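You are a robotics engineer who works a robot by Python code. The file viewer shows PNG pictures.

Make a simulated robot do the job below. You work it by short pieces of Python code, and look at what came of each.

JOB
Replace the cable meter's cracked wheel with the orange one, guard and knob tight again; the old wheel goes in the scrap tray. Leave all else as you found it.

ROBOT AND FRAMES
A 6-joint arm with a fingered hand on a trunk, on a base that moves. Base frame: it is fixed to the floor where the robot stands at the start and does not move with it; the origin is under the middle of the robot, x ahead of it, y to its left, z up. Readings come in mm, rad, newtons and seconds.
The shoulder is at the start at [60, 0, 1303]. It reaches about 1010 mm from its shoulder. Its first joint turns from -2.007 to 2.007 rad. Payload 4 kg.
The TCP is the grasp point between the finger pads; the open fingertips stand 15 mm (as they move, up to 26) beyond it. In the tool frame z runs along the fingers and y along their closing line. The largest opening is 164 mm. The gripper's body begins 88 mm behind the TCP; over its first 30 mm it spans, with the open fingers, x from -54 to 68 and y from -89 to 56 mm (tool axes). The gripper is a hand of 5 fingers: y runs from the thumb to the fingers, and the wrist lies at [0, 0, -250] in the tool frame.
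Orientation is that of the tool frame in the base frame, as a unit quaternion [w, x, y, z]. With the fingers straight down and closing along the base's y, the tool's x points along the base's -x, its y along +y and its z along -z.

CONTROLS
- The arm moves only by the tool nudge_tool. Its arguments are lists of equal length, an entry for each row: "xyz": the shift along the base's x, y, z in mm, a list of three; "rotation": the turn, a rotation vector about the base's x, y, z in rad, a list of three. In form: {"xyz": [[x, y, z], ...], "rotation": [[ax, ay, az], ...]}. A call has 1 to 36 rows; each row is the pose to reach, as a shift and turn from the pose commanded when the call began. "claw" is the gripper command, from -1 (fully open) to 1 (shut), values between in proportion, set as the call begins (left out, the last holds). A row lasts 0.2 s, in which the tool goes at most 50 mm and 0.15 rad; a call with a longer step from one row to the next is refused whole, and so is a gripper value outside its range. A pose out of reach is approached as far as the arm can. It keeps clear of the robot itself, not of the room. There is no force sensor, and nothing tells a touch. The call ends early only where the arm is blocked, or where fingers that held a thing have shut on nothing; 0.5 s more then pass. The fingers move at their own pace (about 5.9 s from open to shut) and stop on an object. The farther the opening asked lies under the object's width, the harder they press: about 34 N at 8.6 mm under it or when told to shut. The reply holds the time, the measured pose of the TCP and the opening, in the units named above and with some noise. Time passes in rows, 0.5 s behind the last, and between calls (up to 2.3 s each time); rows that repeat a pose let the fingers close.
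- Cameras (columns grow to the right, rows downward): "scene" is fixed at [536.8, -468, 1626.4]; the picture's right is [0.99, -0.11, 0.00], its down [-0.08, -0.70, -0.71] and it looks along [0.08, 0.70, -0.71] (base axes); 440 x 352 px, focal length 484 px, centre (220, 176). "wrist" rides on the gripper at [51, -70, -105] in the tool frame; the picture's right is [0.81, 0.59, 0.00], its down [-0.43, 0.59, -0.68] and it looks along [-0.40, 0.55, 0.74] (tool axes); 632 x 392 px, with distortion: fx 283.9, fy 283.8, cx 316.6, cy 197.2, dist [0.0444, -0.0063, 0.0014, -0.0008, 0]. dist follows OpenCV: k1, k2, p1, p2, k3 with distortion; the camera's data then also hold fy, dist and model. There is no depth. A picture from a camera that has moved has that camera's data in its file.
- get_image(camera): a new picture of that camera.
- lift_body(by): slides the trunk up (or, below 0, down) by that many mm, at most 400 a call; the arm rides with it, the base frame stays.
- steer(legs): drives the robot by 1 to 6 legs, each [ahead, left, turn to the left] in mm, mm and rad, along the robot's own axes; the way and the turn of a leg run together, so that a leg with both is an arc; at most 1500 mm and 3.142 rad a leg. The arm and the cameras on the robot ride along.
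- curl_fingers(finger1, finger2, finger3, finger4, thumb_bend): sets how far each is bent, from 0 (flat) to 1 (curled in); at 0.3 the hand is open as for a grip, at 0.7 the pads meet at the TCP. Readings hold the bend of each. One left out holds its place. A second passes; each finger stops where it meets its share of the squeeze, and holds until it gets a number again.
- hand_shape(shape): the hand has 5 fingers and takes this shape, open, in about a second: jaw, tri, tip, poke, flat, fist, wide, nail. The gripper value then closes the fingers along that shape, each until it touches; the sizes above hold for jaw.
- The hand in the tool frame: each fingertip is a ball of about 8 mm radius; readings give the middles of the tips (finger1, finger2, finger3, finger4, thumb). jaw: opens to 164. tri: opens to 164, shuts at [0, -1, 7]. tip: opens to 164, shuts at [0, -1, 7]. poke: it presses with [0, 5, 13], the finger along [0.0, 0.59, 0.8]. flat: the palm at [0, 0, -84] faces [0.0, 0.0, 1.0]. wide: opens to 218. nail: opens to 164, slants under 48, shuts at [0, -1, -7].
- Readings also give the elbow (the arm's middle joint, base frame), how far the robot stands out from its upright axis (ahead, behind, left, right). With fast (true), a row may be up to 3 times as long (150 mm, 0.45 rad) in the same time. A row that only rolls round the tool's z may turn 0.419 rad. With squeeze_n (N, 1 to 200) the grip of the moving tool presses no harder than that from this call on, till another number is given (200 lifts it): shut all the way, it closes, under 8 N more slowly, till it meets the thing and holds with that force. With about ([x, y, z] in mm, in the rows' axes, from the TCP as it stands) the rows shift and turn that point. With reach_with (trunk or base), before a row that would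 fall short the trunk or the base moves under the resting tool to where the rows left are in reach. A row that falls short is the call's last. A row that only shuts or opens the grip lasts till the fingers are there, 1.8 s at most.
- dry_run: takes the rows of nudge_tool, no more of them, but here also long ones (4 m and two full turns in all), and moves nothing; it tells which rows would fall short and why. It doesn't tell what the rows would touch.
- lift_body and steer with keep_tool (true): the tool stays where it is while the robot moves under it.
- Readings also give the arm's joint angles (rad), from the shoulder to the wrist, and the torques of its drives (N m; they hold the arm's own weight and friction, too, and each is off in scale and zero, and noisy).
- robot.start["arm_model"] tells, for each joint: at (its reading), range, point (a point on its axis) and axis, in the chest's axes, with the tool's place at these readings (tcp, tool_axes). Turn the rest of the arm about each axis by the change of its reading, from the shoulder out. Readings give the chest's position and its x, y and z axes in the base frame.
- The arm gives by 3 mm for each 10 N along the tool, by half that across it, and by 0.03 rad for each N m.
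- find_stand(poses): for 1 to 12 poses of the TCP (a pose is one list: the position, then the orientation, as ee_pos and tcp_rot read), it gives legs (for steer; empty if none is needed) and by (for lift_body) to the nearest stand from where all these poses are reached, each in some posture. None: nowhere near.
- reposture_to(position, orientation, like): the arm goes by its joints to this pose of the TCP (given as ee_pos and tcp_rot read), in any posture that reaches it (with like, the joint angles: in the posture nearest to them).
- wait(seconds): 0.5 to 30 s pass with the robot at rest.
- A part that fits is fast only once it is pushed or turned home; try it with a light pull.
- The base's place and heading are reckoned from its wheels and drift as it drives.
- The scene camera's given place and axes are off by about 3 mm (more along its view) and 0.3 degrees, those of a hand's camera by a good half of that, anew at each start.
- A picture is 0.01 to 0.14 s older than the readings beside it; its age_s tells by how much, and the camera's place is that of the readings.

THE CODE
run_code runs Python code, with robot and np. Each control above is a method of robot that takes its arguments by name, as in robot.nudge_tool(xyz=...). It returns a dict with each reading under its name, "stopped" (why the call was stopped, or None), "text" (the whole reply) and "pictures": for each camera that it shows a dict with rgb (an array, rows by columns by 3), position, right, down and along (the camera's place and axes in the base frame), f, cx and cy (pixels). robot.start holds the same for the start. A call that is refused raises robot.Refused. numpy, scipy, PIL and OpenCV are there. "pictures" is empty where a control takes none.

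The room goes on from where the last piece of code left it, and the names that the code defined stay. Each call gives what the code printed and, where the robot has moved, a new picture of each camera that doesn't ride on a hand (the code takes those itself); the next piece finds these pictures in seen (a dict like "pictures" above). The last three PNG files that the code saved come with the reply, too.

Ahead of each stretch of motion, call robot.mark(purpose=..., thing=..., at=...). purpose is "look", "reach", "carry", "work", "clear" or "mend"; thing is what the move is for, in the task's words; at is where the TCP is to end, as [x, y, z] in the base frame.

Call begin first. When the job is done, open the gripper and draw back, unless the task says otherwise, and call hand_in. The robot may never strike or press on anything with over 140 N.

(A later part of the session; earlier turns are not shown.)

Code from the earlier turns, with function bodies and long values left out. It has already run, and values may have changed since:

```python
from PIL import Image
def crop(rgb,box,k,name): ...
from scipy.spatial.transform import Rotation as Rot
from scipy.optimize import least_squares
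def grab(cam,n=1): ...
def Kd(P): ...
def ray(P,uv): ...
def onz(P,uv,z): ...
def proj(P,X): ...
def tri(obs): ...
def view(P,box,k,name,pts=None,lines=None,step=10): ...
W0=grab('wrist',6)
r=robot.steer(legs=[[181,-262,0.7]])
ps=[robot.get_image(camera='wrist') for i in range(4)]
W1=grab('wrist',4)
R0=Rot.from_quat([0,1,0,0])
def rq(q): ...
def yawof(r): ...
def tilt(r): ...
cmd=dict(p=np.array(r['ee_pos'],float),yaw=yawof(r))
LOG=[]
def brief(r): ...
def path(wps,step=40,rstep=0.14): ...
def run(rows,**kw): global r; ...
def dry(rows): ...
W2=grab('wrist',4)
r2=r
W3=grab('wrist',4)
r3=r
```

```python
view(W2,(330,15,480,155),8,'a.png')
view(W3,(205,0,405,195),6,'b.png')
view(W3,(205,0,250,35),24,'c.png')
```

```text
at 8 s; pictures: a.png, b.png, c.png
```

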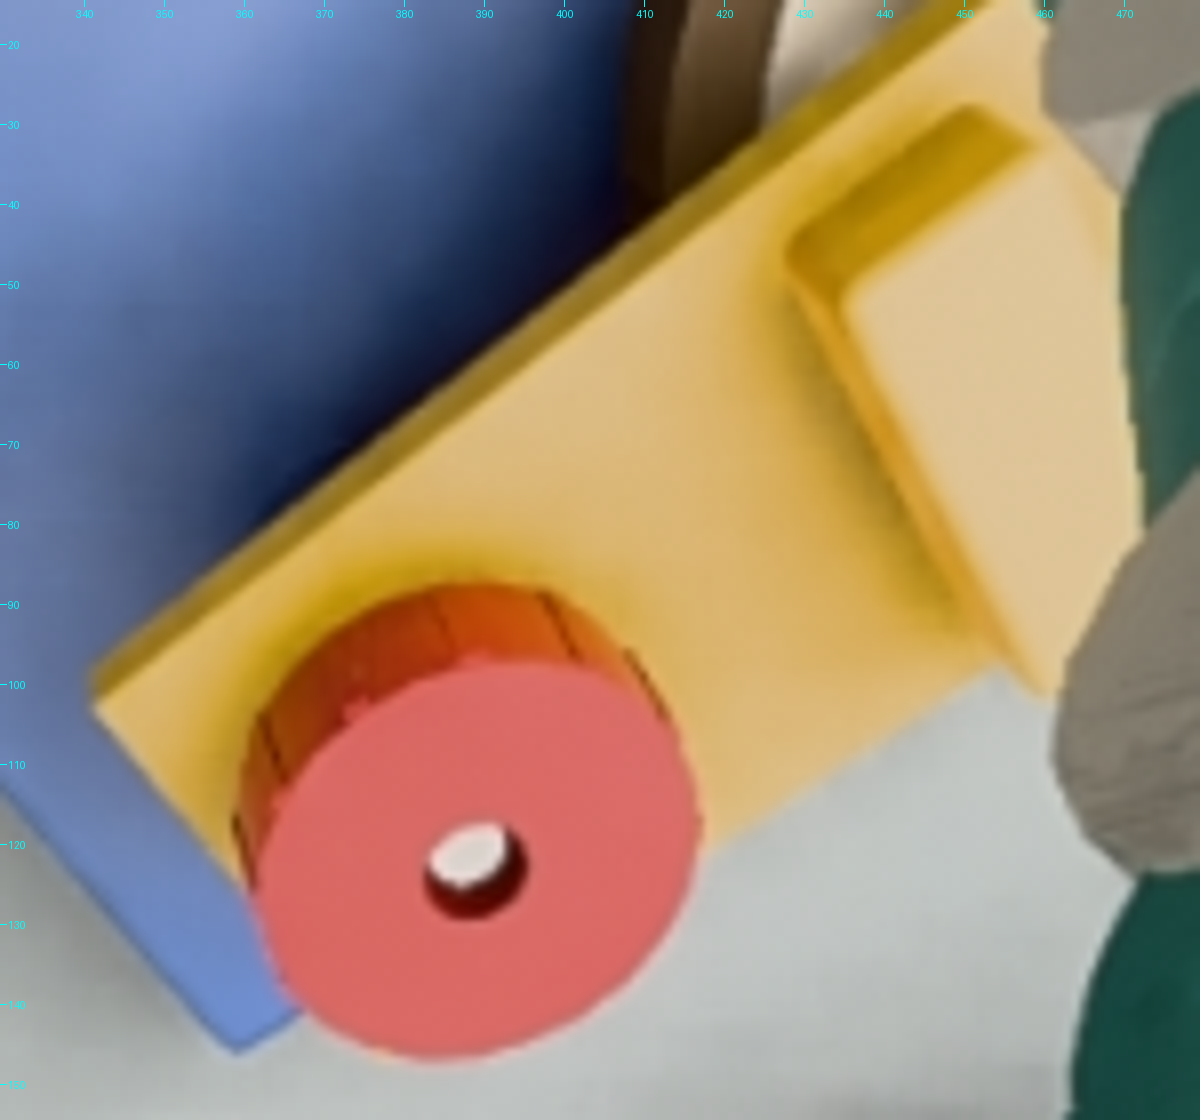

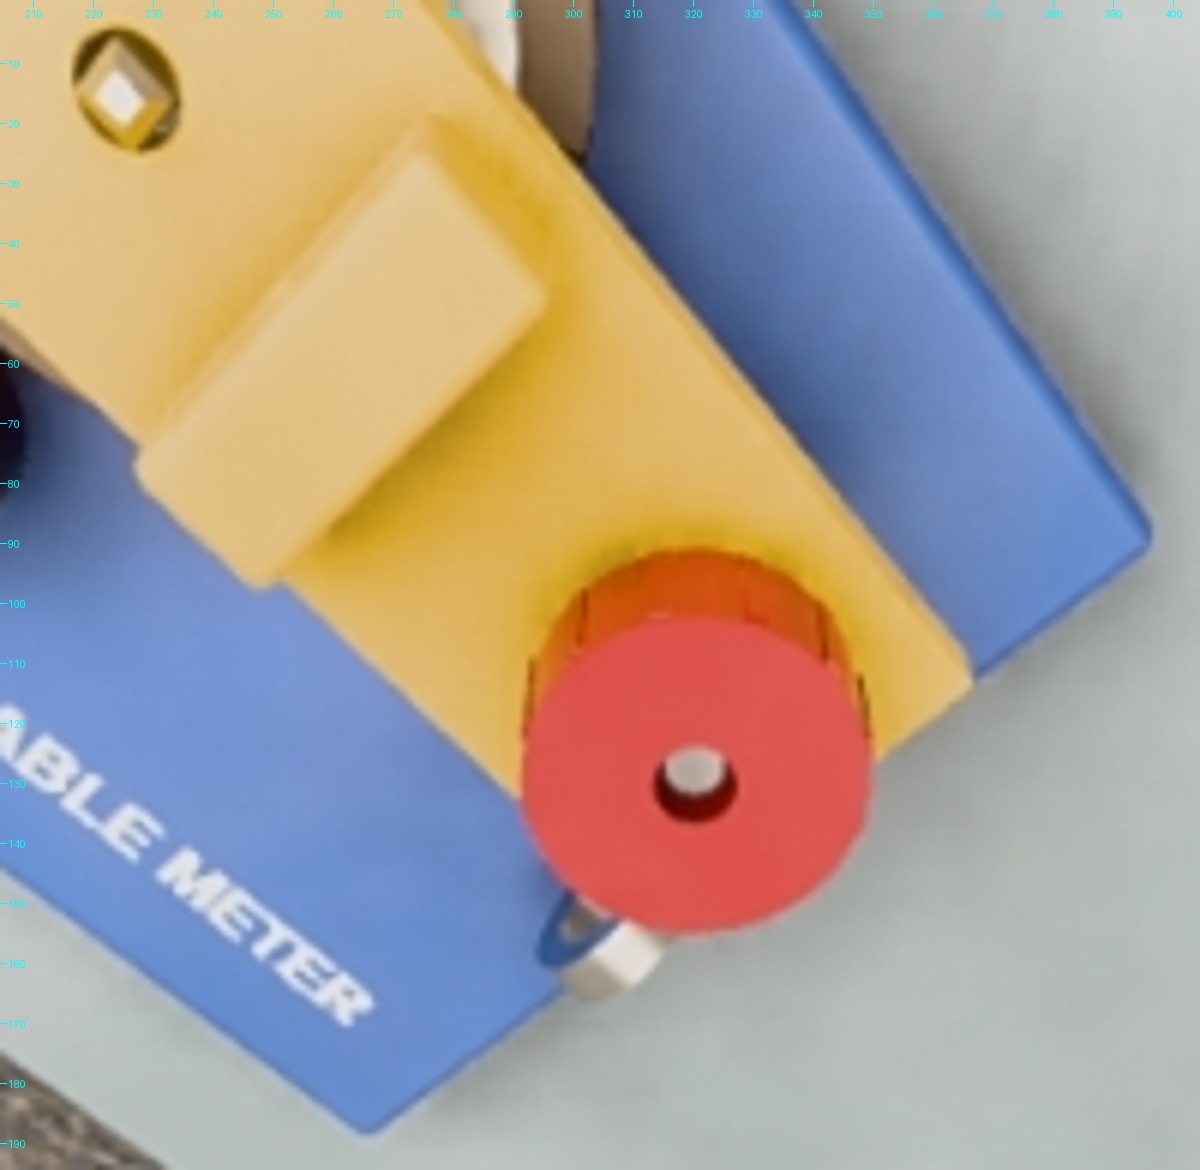

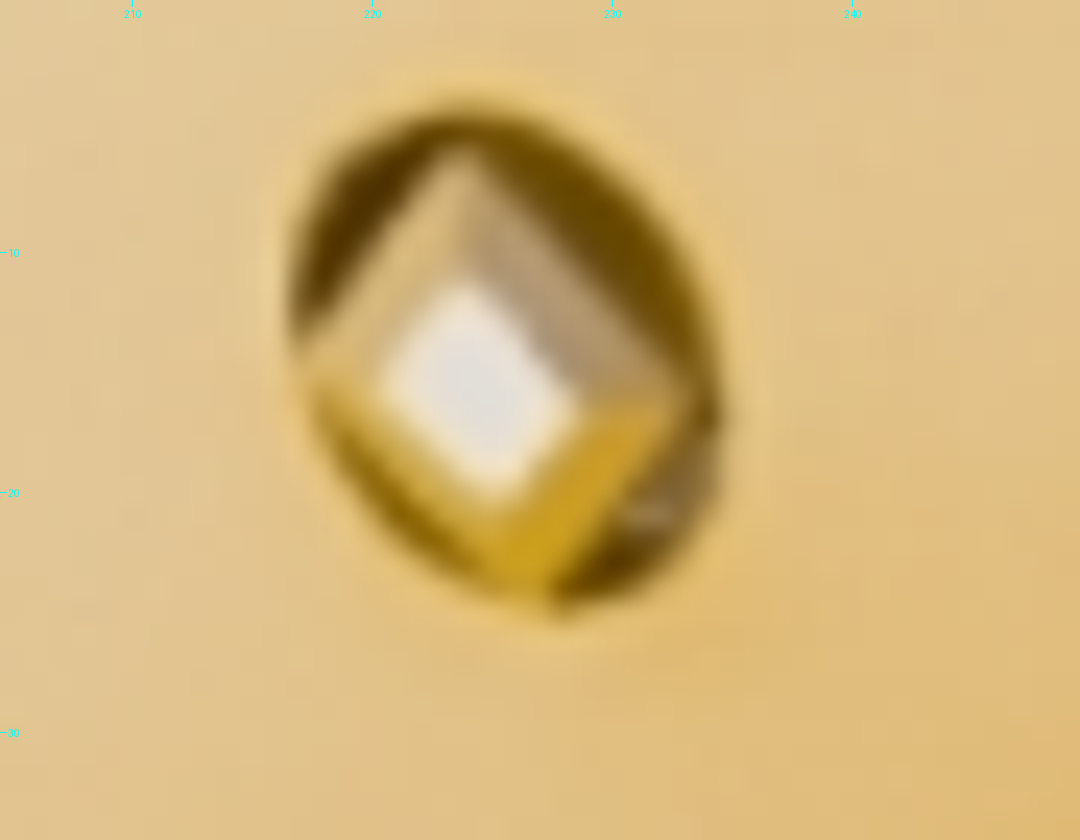

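```python
print('knob',tri([(W1,(298.8,257.8)),(W2,(389,123.2)),(W3,(320.3,130.1))]))
print('G4',tri([(W1,(305,224)),(W2,(341,103))]))
print('G3',tri([(W1,(272.3,242)),(W3,(366.7,113.8))]))
print('P3',tri([(W1,(251.5,206.7)),(W2,(359,146.5)),(W3,(396.8,89.8))]))
print('rib',tri([(W1,(335.3,264.5)),(W2,(435,52)),(W3,(247.5,98.5))]),tri([(W1,(342.5,270)),(W2,(459,32.5)),(W3,(226,78))]))
for P,rr in [(W2,r2),(W3,r3)]:
    Rm=rq(rr['tcp_rot']).as_matrix(); print(Rm.T@(P['position']-rr['ee_pos']),Rm.T@P['right'],Rm.T@P['down'],Rm.T@P['along'])
print(onz(W3,(320.3,130.1),886),onz(W2,(389,123.2),886),onz(W1,(298.8,257.8),886))
```

```text
knob (array([754.883,  20.635, 890.688]), [1.28, 1.41, 0.4])
G4 (array([750.927, -10.592, 871.021]), [1.72, 1.72])
G3 (array([784.7  ,  21.807, 869.957]), [0.71, 0.71])
P3 (array([815.974,  17.734, 821.644]), [1.59, 1.89, 0.61])
rib (array([713.122,  37.787, 885.69 ]), [1.3, 1.63, 0.54]) (array([703.301,  48.379, 885.015]), [1.02, 1.6, 0.88])
[  47.941  -68.66  -105.073] [0.809 0.587 0.001] [-0.432  0.596 -0.677] [-0.398  0.548  0.736]
[  51.019  -67.278 -104.454] [0.809 0.588 0.   ] [-0.433  0.595 -0.677] [-0.398  0.548  0.736]
[754.871  18.44  886.   ] [758.904  22.265 886.   ] [753.677  26.26  886.   ]
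at 8 s; pictures: none, as the robot has not moved
```

```python
Mt=np.array([[0.809,0.5878,0],[-0.4327,0.5956,-0.6768],[-0.3978,0.5475,0.7362]]).T
u_,_,v_=np.linalg.svd(Mt); Mt=u_@v_
ct=np.array([50.9,-70.1,-105.])
def toolof(P):
    Rc=np.array([P['right'],P['down'],P['along']]).T; Rt=Rc@Mt.T
    return P['position']-Rt@ct,Rt
for P in (W0,W1,W2,W3): 
    p,Rt=toolof(P); print(p,Rt[:2,2])
print(robot.start['ee_pos'],r2['ee_pos'],r3['ee_pos'])
print(r2['text']); print(r3['text']); print(r3['pictures'].keys())
AM=robot.start['arm_model']
def fk(q):
    p=np.array(AM['tcp']);Rm=np.array(AM['tool_axes']).T
    for i in range(6,-1,-1):
        ax=np.array(AM['axis'][i]); 
        if not ax.any(): continue
        Q=Rot.from_rotvec(ax/np.linalg.norm(ax)*(q[i]-AM['at'][i])).as_matrix(); o=np.array(AM['point'][i]); p=o+Q@(p-o); Rm=Q@Rm
    return p,Rm
for rr in (r2,r3):
    p,Rm=fk(rr['joint angles']); C=np.array(rr['chest axes']).T; print(C@p+rr['chest position'])
```

```text
[ 399.063 -296.511  963.873] [-0.001  0.   ]
[ 748.886 -145.734  964.16 ] [-0.002 -0.001]
[754.198 -27.143 956.283] [-0.002  0.005]
[752.654  21.152 940.101] [-0.002 -0.001]
[398.2, -296.5, 964.5] [751.2, -25.7, 956.2] [750.9, 23.4, 940.6]
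time_s: 5.7
ee_pos: [751.2, -25.7, 956.2]
tcp_rot: [-0.002, 0.436, 0.9, 0.002]
grip_width: 163.9
shape: jaw
bend: [0.3, 0.3, 0.3, 0.3, 0.3]
fingertips: [[85.3, -27.5, 6.6], [52.7, 73.8, 7.1], [-53.6, 72.5, 7.1], [-85.0, -27.8, 6.7], [-1.0, -90.2, 7.2]]
joint angles: [0.466, 0.679, 0.0, 2.009, 0.014, 0.454, -0.436]
joint torques: [-0.32, -17.72, -0.51, -5.16, -0.12, 0.01, 0.07]
elbow: [546.2, -77.9, 1552.9]
joints allow a turn about the tool's z of: [3.316, -2.618]
trunk travel left (down, up): [-831.0, 159.0]
robot x, y, heading: [253.0, -180.4, 0.717]
stands out: [564.0, 343.0, 311.0, 308.0]
chest position: [256.1, -179.0, 1301.9]
chest axes: [[0.7574, 0.6529, -0.0013], [-0.6529, 0.7574, 0.0001], [0.001, 0.0008, 1.0]]
time_s: 8.3
ee_pos: [750.9, 23.4, 940.6]
tcp_rot: [0.0, 0.949, 0.316, -0.001]
grip_width: 163.9
shape: jaw
bend: [0.3, 0.3, 0.3, 0.3, 0.3]
fingertips: [[85.3, -27.5, 6.6], [52.7, 73.8, 7.1], [-53.6, 72.5, 7.1], [-85.0, -27.8, 6.7], [-1.0, -90.2, 7.2]]
joint angles: [0.365, 0.738, 0.0, 1.948, 0.0, 0.456, 1.274]
joint torques: [0.66, -19.16, -0.41, -5.48, 0.04, 0.02, -0.02]
elbow: [550.9, -49.3, 1538.6]
joints allow a turn about the tool's z of: [1.745, -4.189]
trunk travel left (down, up): [-831.0, 159.0]
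robot x, y, heading: [253.0, -180.4, 0.717]
stands out: [607.0, 343.0, 311.0, 308.0]
chest position: [256.1, -178.5, 1301.9]
chest axes: [[0.7574, 0.6529, -0.0016], [-0.6529, 0.7574, -0.0002], [0.0011, 0.0012, 1.0]]
dict_keys([])
[749.717 -26.279 955.89 ]
[750.468  22.506 940.906]
at 8 s; pictures: none, as the robot has not moved
```

```python
def claw(w): return float(np.clip(1-w/82,-1,1))
run(path([[754.7,20.7,918,-4.1]],rstep=.148),claw=claw(70)); W4=grab('wrist',4); r4=r
print(r['text'])
print(toolof(W4)[0])
view(W4,(0,0,632,392),2,'a.png',step=40)
view(W4,(230,60,410,220),6,'b.png',pts=[[754.9,20.6,890.5]])
```

```text
t 11.0 stop None pos [754.8, 20.8, 919.7] cmd [754.7  20.7 918. ] yaw -4.100 cmd -4.100 tilt [ 0. -0.] w 69.8
   q [0.372, 0.794, 0.0, 1.925, 0.002, 0.421, 2.868] tau [0.55, -19.09, -0.16, -5.08, 0.02, 0.11, -0.01]
time_s: 11.0
ee_pos: [754.8, 20.8, 919.7]
tcp_rot: [0.0, 0.887, -0.461, 0.0]
grip_width: 69.8
shape: jaw
bend: [0.53, 0.53, 0.53, 0.53, 0.53]
fingertips: [[41.1, -13.2, 6.5], [25.6, 34.2, 7.5], [-24.8, 33.1, 6.0], [-40.3, -13.4, 6.2], [0.3, -43.0, 6.8]]
joint angles: [0.372, 0.794, 0.0, 1.925, 0.002, 0.421, 2.868]
joint torques: [0.55, -19.09, -0.16, -5.08, 0.02, 0.11, -0.01]
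elbow: [567.1, -47.1, 1522.1]
joints allow a turn about the tool's z of: [0.0, -5.76]
trunk travel left (down, up): [-831.0, 159.0]
robot x, y, heading: [253.0, -180.4, 0.717]
stands out: [600.0, 343.0, 311.0, 308.0]
chest position: [256.2, -178.6, 1301.9]
chest axes: [[0.7574, 0.6529, -0.0016], [-0.6529, 0.7574, -0.0001], [0.0011, 0.0012, 1.0]]
[753.993  18.226 917.895]
at 11 s; pictures: scene, a.png, b.png
```

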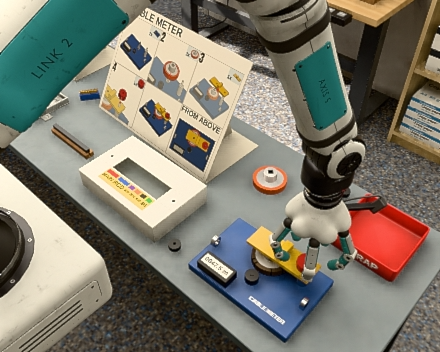

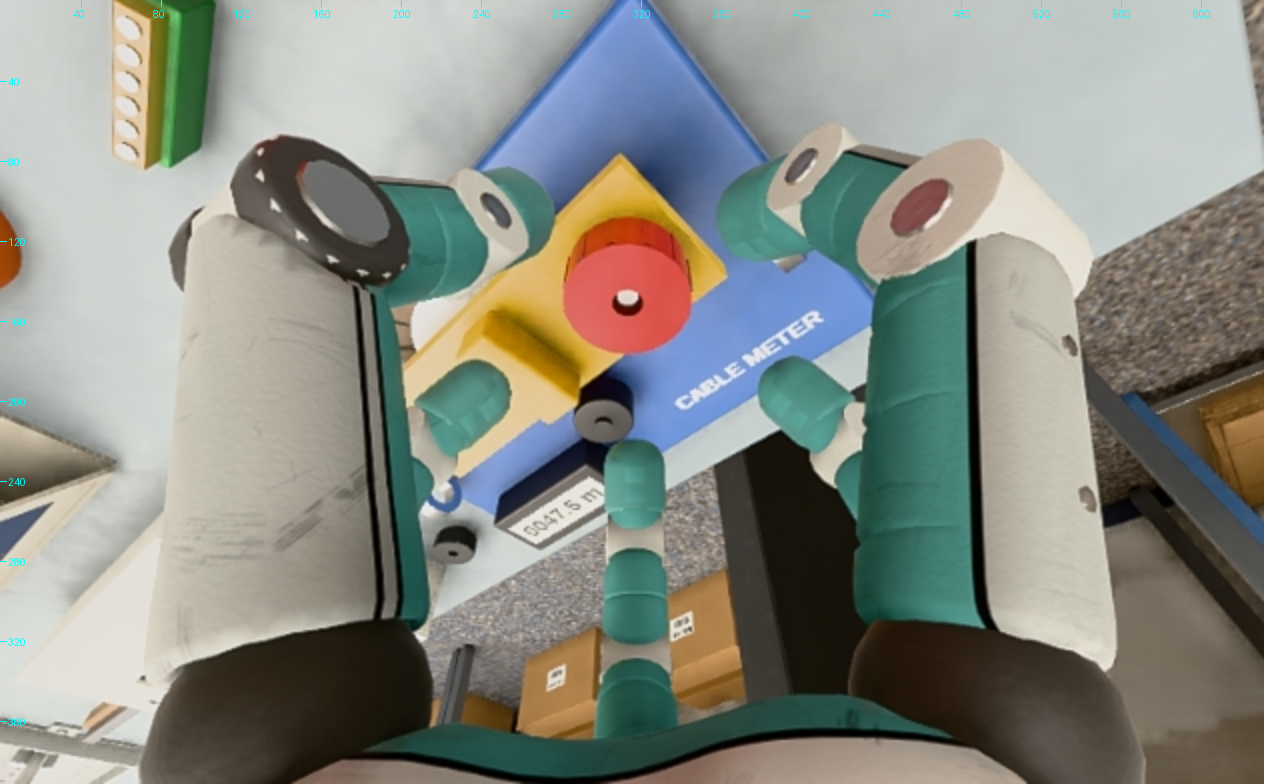

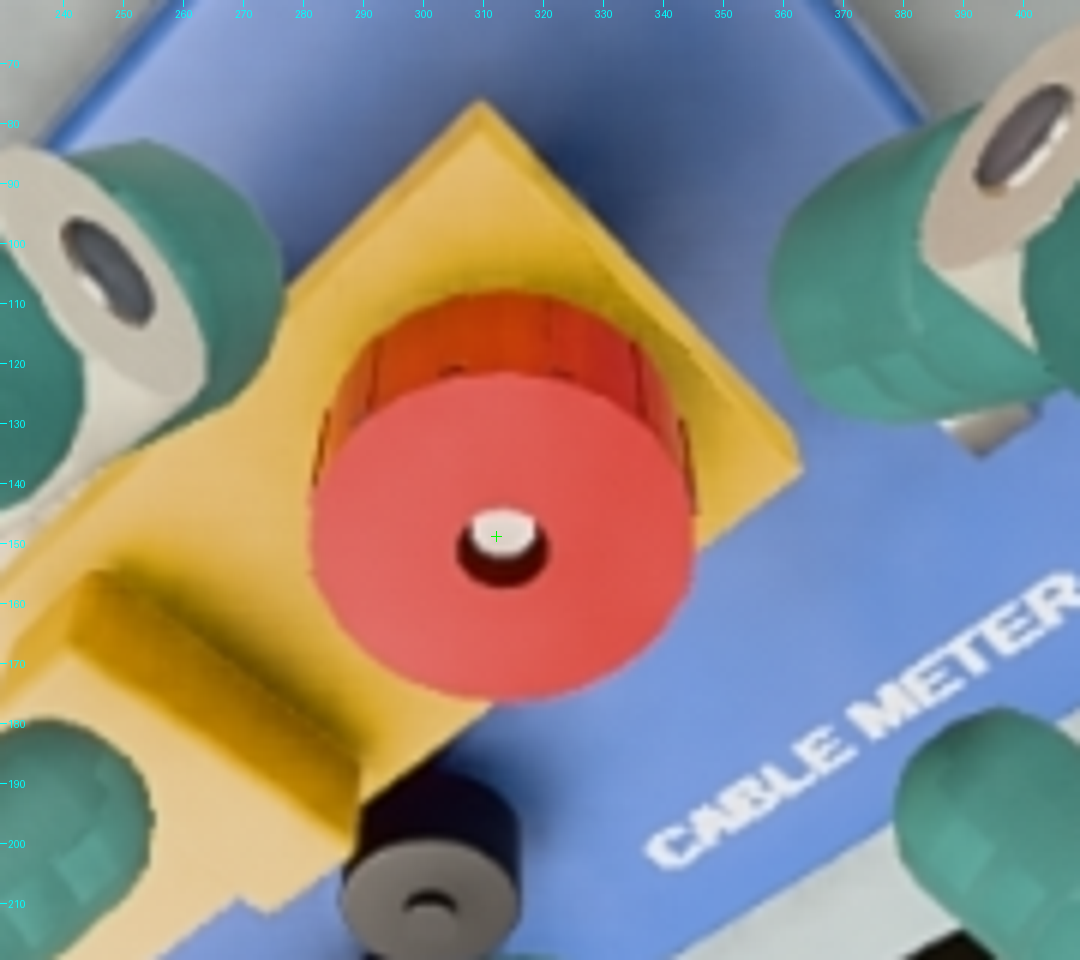

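```python
def Rz(a): return Rot.from_rotvec([0,0,a]).as_matrix()
R0m=R0.as_matrix()
def mkcam(P,p,Rt,m=np.zeros(6)):
    Q=dict(P); Rc=Rt@Rot.from_rotvec(m[3:]).as_matrix()@Mt
    Q['position']=p+Rt@(ct+m[:3]); Q['right'],Q['down'],Q['along']=Rc.T; return Q
V={1:dict(P=W1,cmd=np.array([748.6,-144.9,965.]),ee=np.array([748.6,-144.9,965.])),2:dict(P=W2,cmd=np.array([752,-25,955.]),ee=np.array(r2['ee_pos'])),3:dict(P=W3,cmd=np.array([753,22,940.]),ee=np.array(r3['ee_pos'])),4:dict(P=W4,cmd=np.array([754.7,20.7,918]),ee=np.array(r4['ee_pos']))}
F={'knob':({1:(298.8,257.8),2:(389,123.2),3:(320.3,130.1),4:(313.3,150.8)},.25),
'G4':({1:(305,224),2:(341,103),4:(363.5,137.5)},.6),
'G3':({1:(272.3,242),3:(366.7,113.8),4:(309.5,79.5)},.6),
'P3':({1:(251.5,206.7),2:(359,146.5),3:(396.8,89.8)},.6),
'rA':({1:(335.3,264.5),2:(435,52),3:(247.5,98.5),4:(288.5,201)},.8),
'rB':({1:(342.5,270),2:(459,32.5),3:(226,78),4:(274.5,212)},.8),
'rC':({2:(459.5,102),3:(296,49),4:(240.5,167.5)},.8),
'roll':({1:(377,235.5),3:(181,77),4:(301.2,211.5)},.8)}
def BA(src='cmd',sp=.7,verbose=True):
    vs=list(V); fs=list(F); X0=[tri([(V[k]['P'],uv) for k,uv in F[f][0].items()])[0] for f in fs]
    def pri(k):
        p,Rt=toolof(V[k]['P'])
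        return {'cmd':V[k]['cmd'],'ee':V[k]['ee'],'cam':p,'mix':(V[k]['cmd']+V[k]['ee']+p)/3}[src],Rt
    def cams(x):
        return {k:mkcam(V[k]['P'],pri(k)[0]+x[6+6*i:9+6*i],Rot.from_rotvec(x[9+6*i:12+6*i]).as_matrix()@pri(k)[1],x[:6]) for i,k in enumerate(vs)}
    n=6+6*len(vs)
    def res(x):
        C=cams(x); e=[x[:3]/1.7,x[3:6]/.003,(x[6:n].reshape(-1,6)/[sp,sp,sp,.0015,.0015,.0015]).ravel()]
        for j,f in enumerate(fs):
            for k,uv in F[f][0].items(): e.append((proj(C[k],x[n+3*j:n+3*j+3])[0]-uv)/F[f][1])
        return np.concatenate(e)
    s=least_squares(res,np.r_[np.zeros(n),np.ravel(X0)],x_scale='jac')
    X={f:s.x[n+3*j:n+3*j+3] for j,f in enumerate(fs)}
    print(src,'cost',s.cost*2,'mount',s.x[:3],s.x[3:6]*1000)
    if verbose:
        for i,k in enumerate(vs): print('  ',k,s.x[6+6*i:9+6*i],s.x[9+6*i:12+6*i]*1000)
        for f in fs: print('  ',f,X[f])
    return s.x[:6],cams(s.x),X
for s_ in ('cmd','ee','cam'): BA(s_)
```

```text
cmd cost 16.322830317466003 mount [-0.482 -0.478 -0.009] [-0.941  2.146  1.237]
   1 [0.306 0.173 0.281] [ 0.386 -0.134 -0.242]
   2 [ 0.183 -0.075  0.443] [ 0.191  0.221 -0.161]
   3 [-0.32   0.498 -0.294] [ 0.254 -0.142 -0.064]
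   4 [-0.168 -0.595 -0.43 ] [-0.448 -0.02   0.203]
   knob [754.34   22.483 890.073]
   G4 [750.287  -8.106 869.966]
   G3 [785.149  23.63  869.838]
   P3 [815.683  19.551 820.715]
   rA [712.379  39.86  885.671]
   rB [702.5    50.329 885.171]
   rC [740.888  65.74  885.669]
   roll [659.269  35.295 843.26 ]
ee cost 17.455199039905644 mount [-0.259  0.071 -0.003] [-1.401  2.231  0.487]
   1 [0.263 0.176 0.482] [ 0.55  -0.102 -0.211]
   2 [-0.396 -0.042  0.236] [ 0.179  0.417 -0.025]
   3 [ 0.273 -0.135  0.009] [ 0.085 -0.242 -0.027]
   4 [-0.14   0.001 -0.727] [-0.381 -0.105  0.153]
   knob [753.497  22.613 890.555]
   G4 [749.488  -8.13  870.486]
   G3 [784.443  23.768 870.153]
   P3 [814.932  19.767 821.189]
   rA [711.404  40.033 886.196]
   rB [701.493  50.533 885.698]
   rC [739.98   66.046 886.205]
   roll [658.265  35.449 843.821]
cam cost 19.364774916028935 mount [ 0.238 -1.571  0.014] [-1.082  1.923  0.588]
   1 [0.404 0.193 0.557] [ 0.592 -0.18  -0.276]
   2 [-0.968  0.167 -0.154] [0.177 0.584 0.188]
   3 [ 0.427 -0.688  0.04 ] [-0.087 -0.342 -0.119]
   4 [ 0.138  0.328 -0.443] [-0.295 -0.034  0.111]
   knob [754.769  20.964 889.257]
   G4 [750.72   -9.832 869.095]
   G3 [785.736  22.152 868.909]
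   P3 [816.453  18.113 819.628]
   rA [712.482  38.46  884.761]
   rB [702.508  49.012 884.241]
   rC [741.166  64.551 884.779]
   roll [659.078  33.887 842.188]
at 11 s; pictures: none, as the robot has not moved
```

```python
mount,_,X=BA('cmd',verbose=False)
KN=np.array([754.3,22.5])
def snap(n=4):
    P=grab('wrist',n); Q=mkcam(P,cmd['p'].copy(),toolof(P)[1],mount); Q['raw']=P; Q['cmd']=cmd['p'].copy(); Q['yaw']=cmd['yaw']; Q['r']=r; return Q
run(path([[*KN,889,-4.1]],step=6),claw=claw(47))
A0=snap()
run([[*KN,889,-4.1]],claw=claw(20))
print(r['fingertips'],r['bend'])
A1=snap()
view(A0,(220,100,420,280),5,'a.png',pts=[[*KN,890]])
view(A1,(220,100,420,280),5,'b.png',pts=[[*KN,890]])
```

```text
cmd cost 16.322830317466003 mount [-0.482 -0.478 -0.009] [-0.941  2.146  1.237]
t 12.4 stop None pos [755.9, 22.2, 889.1] cmd [754.3  22.5 889. ] yaw -4.098 cmd -4.100 tilt [-0.001 -0.002] w 46.7
   q [0.367, 0.869, 0.0, 1.894, 0.002, 0.377, 2.868] tau [0.32, -20.37, -0.31, -4.41, 0.03, 0.03, 0.0]
t 14.3 stop None pos [753.4, 23.6, 887.7] cmd [754.3  22.5 889. ] yaw -4.098 cmd -4.100 tilt [-0.001 -0.002] w 33.4
   q [0.368, 0.871, 0.0, 1.895, 0.003, 0.374, 2.866] tau [0.57, -25.18, -0.2, -5.46, -0.08, 0.46, -0.02]
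[[18.9, -7.3, 4.7], [11.9, 18.1, 5.7], [-12.8, 19.2, 5.3], [-20.6, -6.1, 5.6], [-0.5, -21.1, 5.0]] [0.65, 0.64, 0.64, 0.64, 0.62]
at 14 s; pictures: scene, a.png, b.png
```

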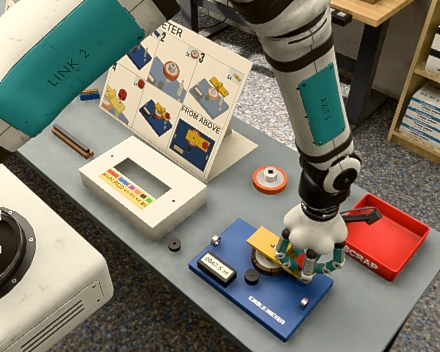

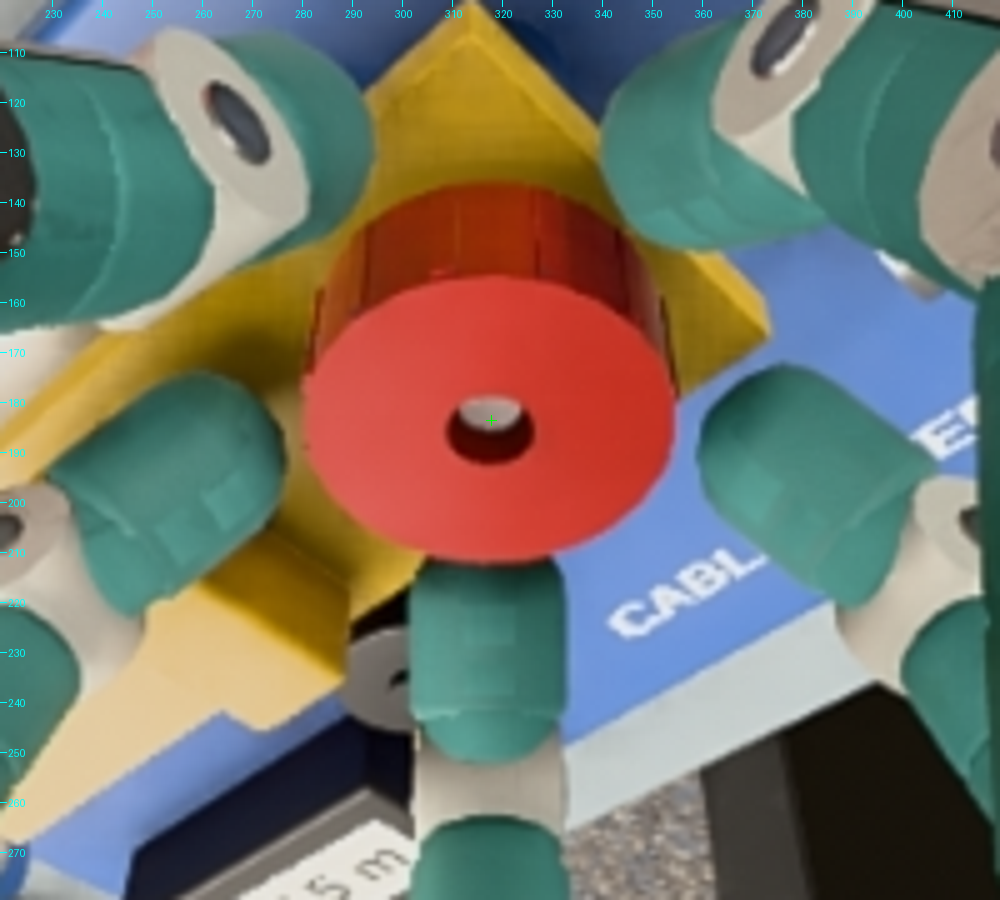

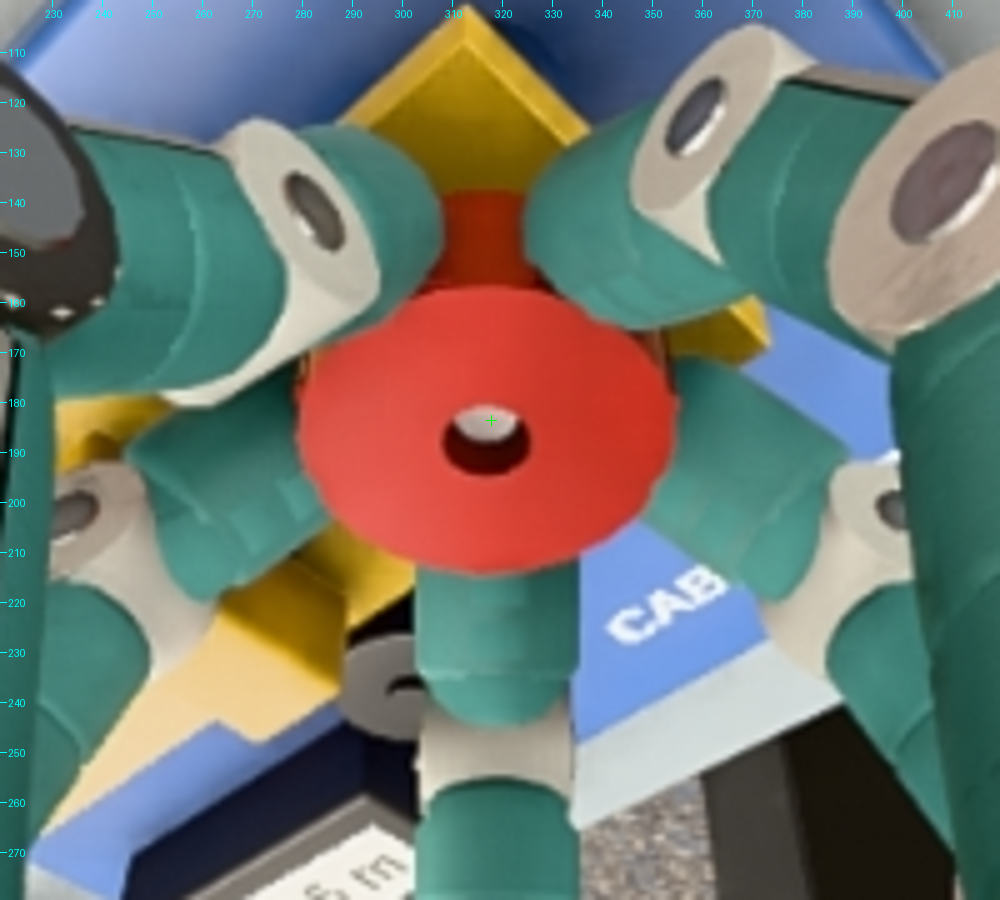

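```python
robot.mark(purpose='work',thing='knob',at=[*KN,889])
run(path([[*KN,889,-3.75]],rstep=.12))
A2=snap()
pts=[[*KN,890],X['G3'],X['G4'],X['P3'],X['rA'],X['rB'],X['roll']]
view(A1,(180,10,460,280),4,'a.png',pts=pts,step=20)
view(A2,(180,10,460,280),4,'b.png',pts=pts,step=20)
```

```text
t 15.3 stop None pos [753.5, 23.7, 887.8] cmd [754.3  22.5 889. ] yaw -3.747 cmd -3.750 tilt [ 0.003 -0.003] w 33.4
   q [0.367, 0.869, 0.0, 1.897, -0.009, 0.37, 2.531] tau [0.87, -25.86, -0.49, -6.57, -0.05, 0.51, -0.01]
at 15 s; pictures: scene, a.png, b.png
```

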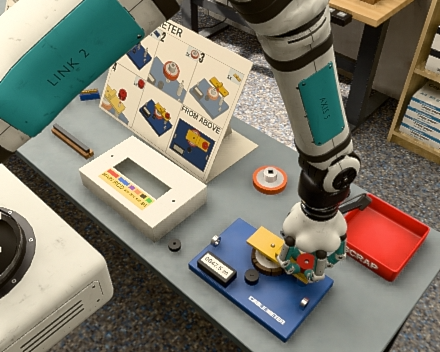

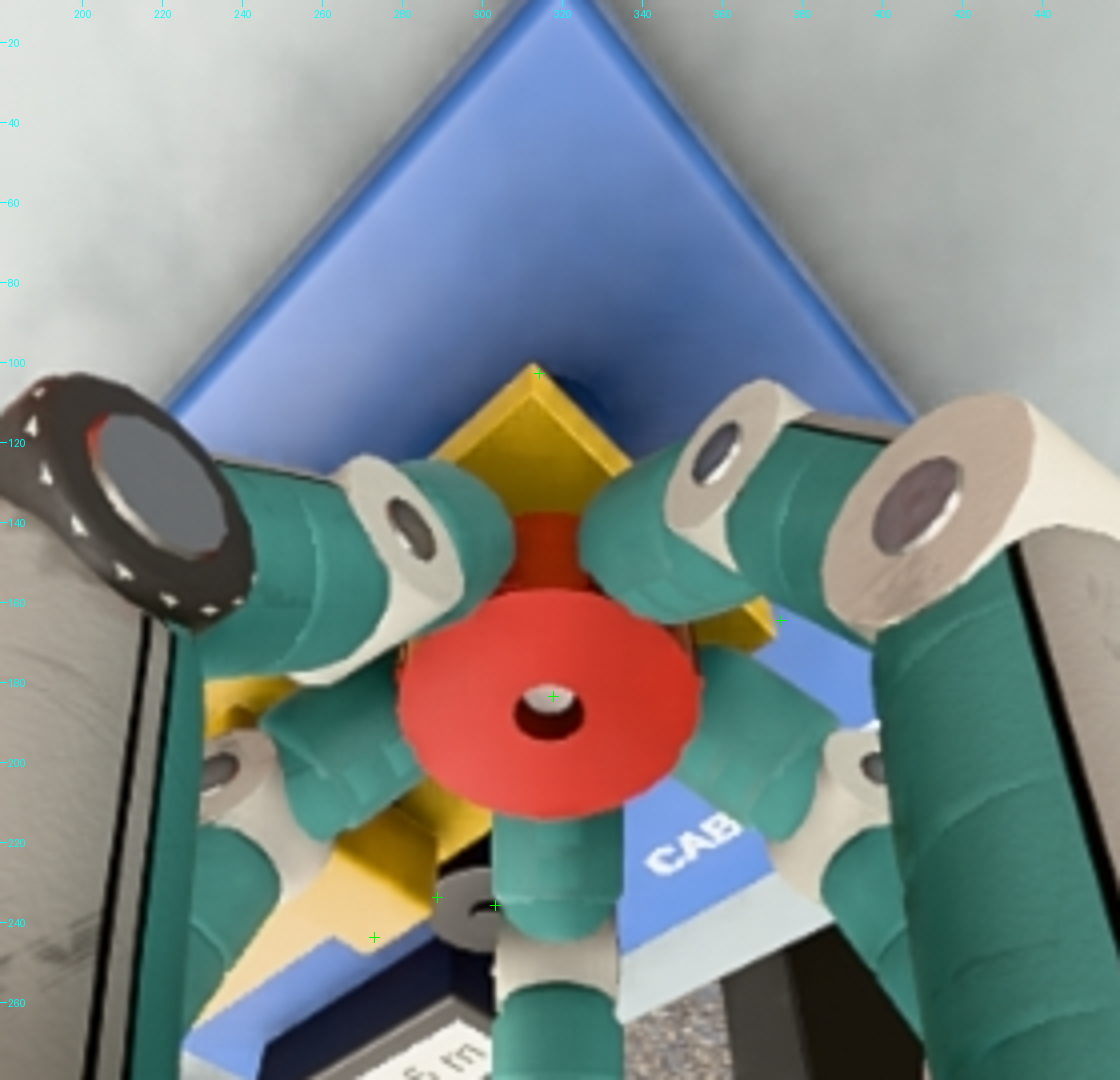

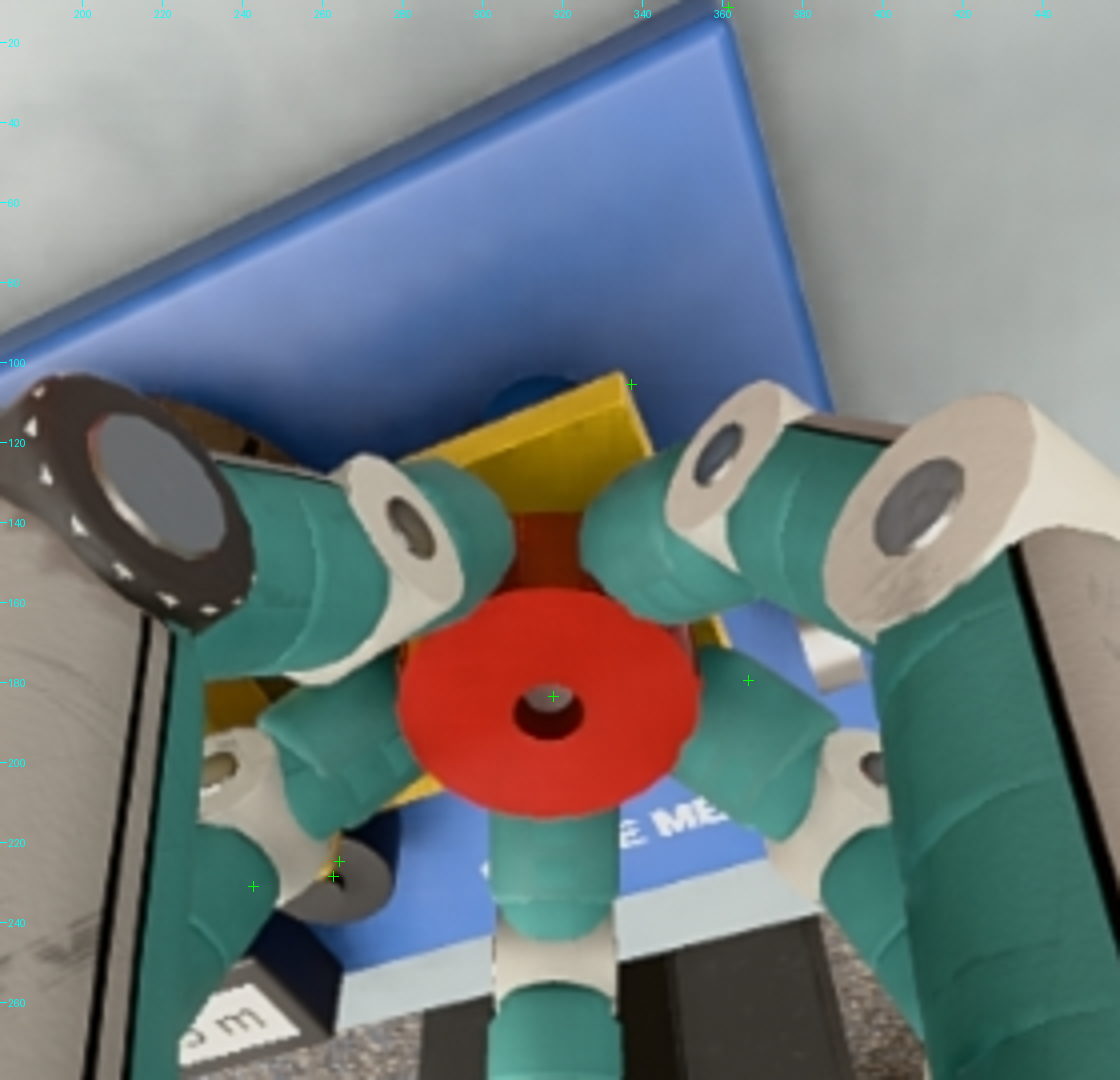

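```python
print(r['fingertips'])
run(path([[*KN,889,-1.0]],rstep=.35))
A3=snap(); print(r['fingertips'],toolof(A3['raw'])[0],toolof(A2['raw'])[0],toolof(A1['raw'])[0],toolof(A0['raw'])[0])
view(A3,(180,10,460,280),4,'a.png',pts=pts,step=20)
def strip(Ps,box,k,name):
    ims=[]
    for P in Ps: view(P,box,k,'_t.jpg'); ims.append(np.array(Image.open('_t.jpg')))
    Image.fromarray(np.hstack(ims)).save(name)
strip([A1,A2,A3],(300,172,335,202),12,'b.png')
```

```text
[[20.0, -6.7, 5.7], [11.9, 18.1, 5.7], [-12.8, 19.2, 5.3], [-21.2, -7.1, 5.2], [0.0, -22.3, 4.9]]
t 17.2 stop None pos [753.6, 22.6, 888.3] cmd [754.3  22.5 889. ] yaw -0.997 cmd -1.000 tilt [-0.001 -0.002] w 33.2
   q [0.367, 0.869, 0.0, 1.897, -0.002, 0.375, -0.227] tau [1.26, -26.14, -0.17, -7.64, -0.44, 0.03, -0.03]
[[20.0, -6.7, 5.7], [11.9, 18.1, 5.7], [-13.9, 18.0, 4.7], [-21.2, -7.1, 5.2], [-0.2, -21.1, 5.2]] [755.293  23.408 887.252] [753.713  21.318 886.321] [753.452  22.447 887.181] [754.322  20.73  888.249]
at 17 s; pictures: scene, a.png, b.png
```

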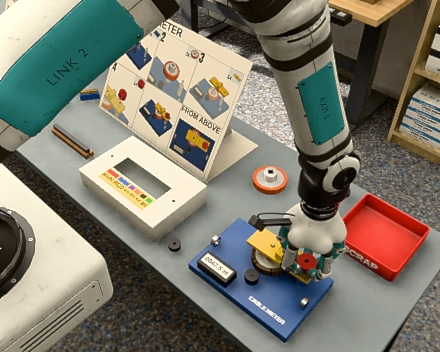

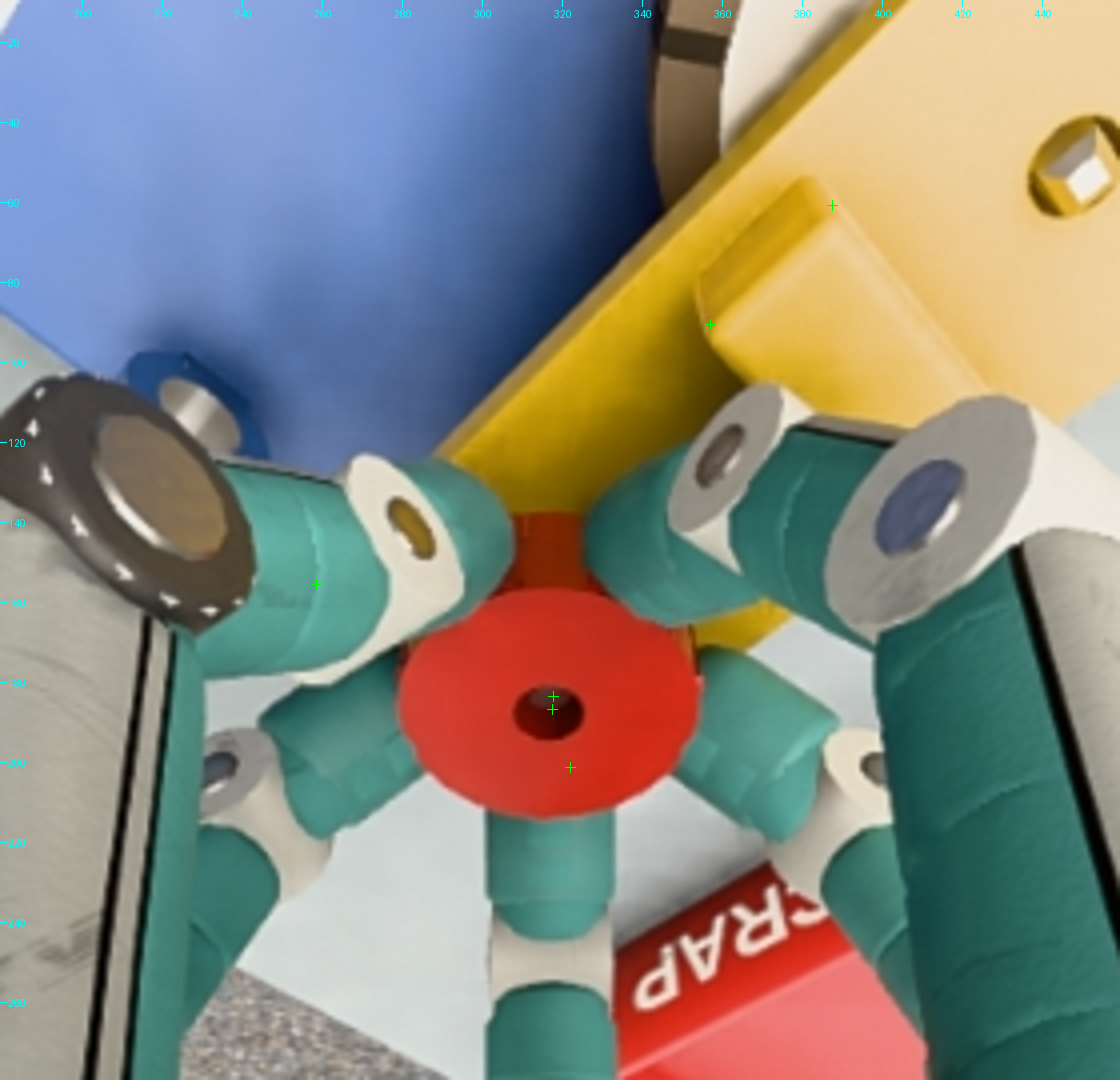

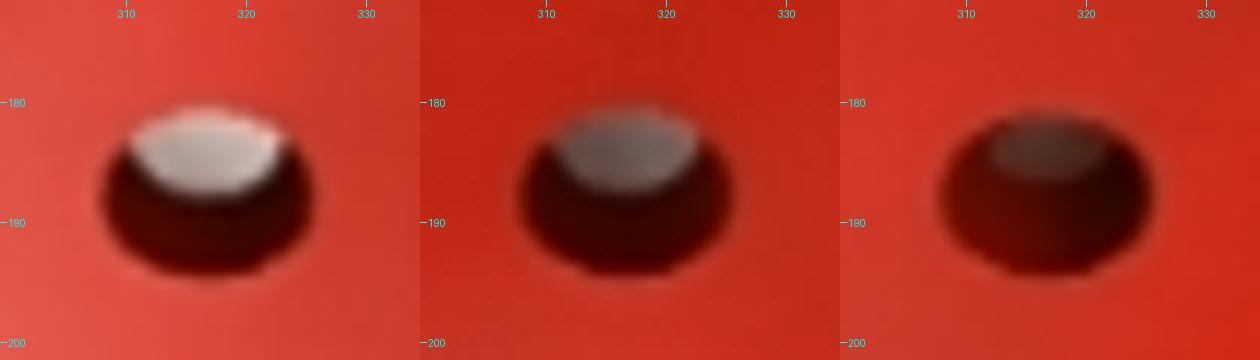

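```python
run(path([[*KN,889,1.65]],rstep=.35).tolist()+[[*KN,890.5,1.65]])
A4=snap(); print(r['fingertips'],toolof(A4['raw'])[0])
view(A4,(180,10,460,280),4,'a.png',pts=pts,step=20)
strip([A1,A3,A4],(300,172,335,202),12,'b.png')
```

```text
t 19.2 stop None pos [754.3, 22.2, 887.5] cmd [754.3  22.5 890.5] yaw 1.654 cmd 1.650 tilt [-0.001 -0.004] w 33.2
   q [0.367, 0.869, 0.0, 1.895, -0.005, 0.379, -2.875] tau [-0.57, -26.64, -0.2, -7.23, 0.24, -0.14, -0.03]
[[20.0, -6.7, 5.7], [11.7, 17.4, 4.8], [-13.9, 18.0, 4.7], [-21.2, -7.1, 5.2], [0.6, -22.5, 4.6]] [754.702  21.973 886.898]
at 19 s; pictures: scene, a.png, b.png
```

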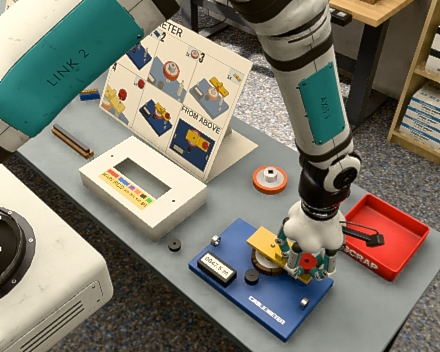

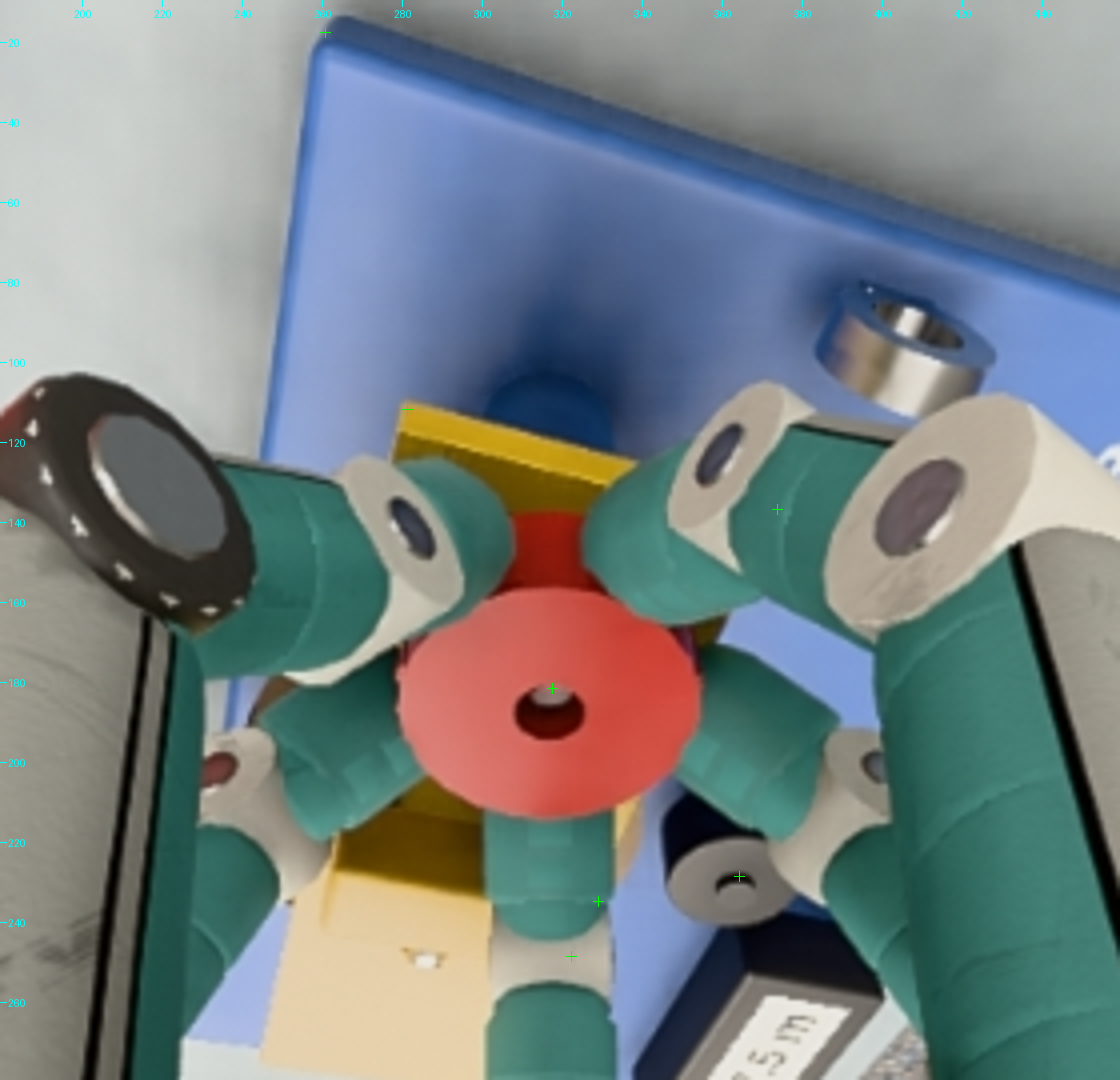

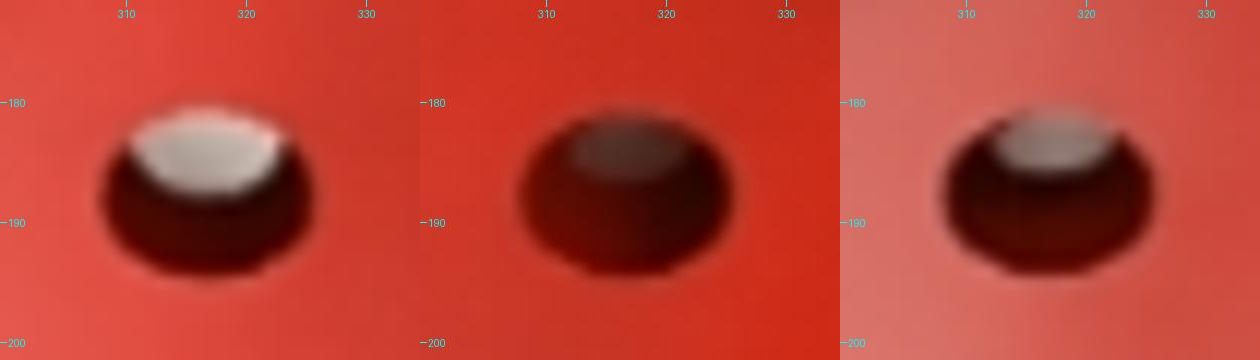

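```python
def rewind(y1,z1,w=43):
    p=cmd['p']; y0=cmd['yaw']; s=np.sign(y1-y0); zt=max(p[2],z1,893.5)
    n=int(np.ceil((abs(y1-y0)-.28)/.41))
    rows=[[*p,y0]]+[[*p[:2],zt,a] for a in np.linspace(y0+s*.14,y1-s*.14,n+1)]+[[*p[:2],z1,y1]]
    run(rows,claw=claw(w))
def stroke(y1,dz,w=24,rs=.4):
    p=cmd['p']; y0=cmd['yaw']; s=np.sign(y1-y0)
    n=int(np.ceil((abs(y1-y0)-.28)/rs))
    rows=[[*p,y0]]+[[*p[:2],p[2]+dz/2,a] for a in np.linspace(y0+s*.14,y1-s*.14,n+1)]+[[*p[:2],p[2]+dz,y1]]
    run(rows,claw=claw(w))
rewind(-4.1,890.5); B0=snap()
stroke(1.65,1.5); B1=snap(); print(toolof(B0['raw'])[0],toolof(B1['raw'])[0])
view(B1,(180,10,460,280),4,'a.png',pts=pts,step=20)
strip([A0,B0,B1],(300,172,335,202),12,'b.png')
```

```text
t 24.5 stop None pos [754.5, 22.4, 890.3] cmd [754.3  22.5 890.5] yaw -4.102 cmd -4.100 tilt [-0.001 -0.002] w 43.4
   q [0.367, 0.864, 0.0, 1.894, -0.007, 0.386, 2.883] tau [0.62, -20.32, -0.21, -5.1, -0.05, -0.02, 0.01]
t 29.2 stop None pos [754.0, 22.2, 890.2] cmd [754.3  22.5 892. ] yaw 1.654 cmd 1.650 tilt [-0.006 -0.003] w 32.2
   q [0.367, 0.866, 0.0, 1.892, 0.002, 0.387, -2.882] tau [-0.56, -23.13, -0.2, -7.36, -0.01, -0.8, 0.07]
[753.507  20.681 889.929] [753.588  20.879 890.734]
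at 29 s; pictures: scene, a.png, b.png
```

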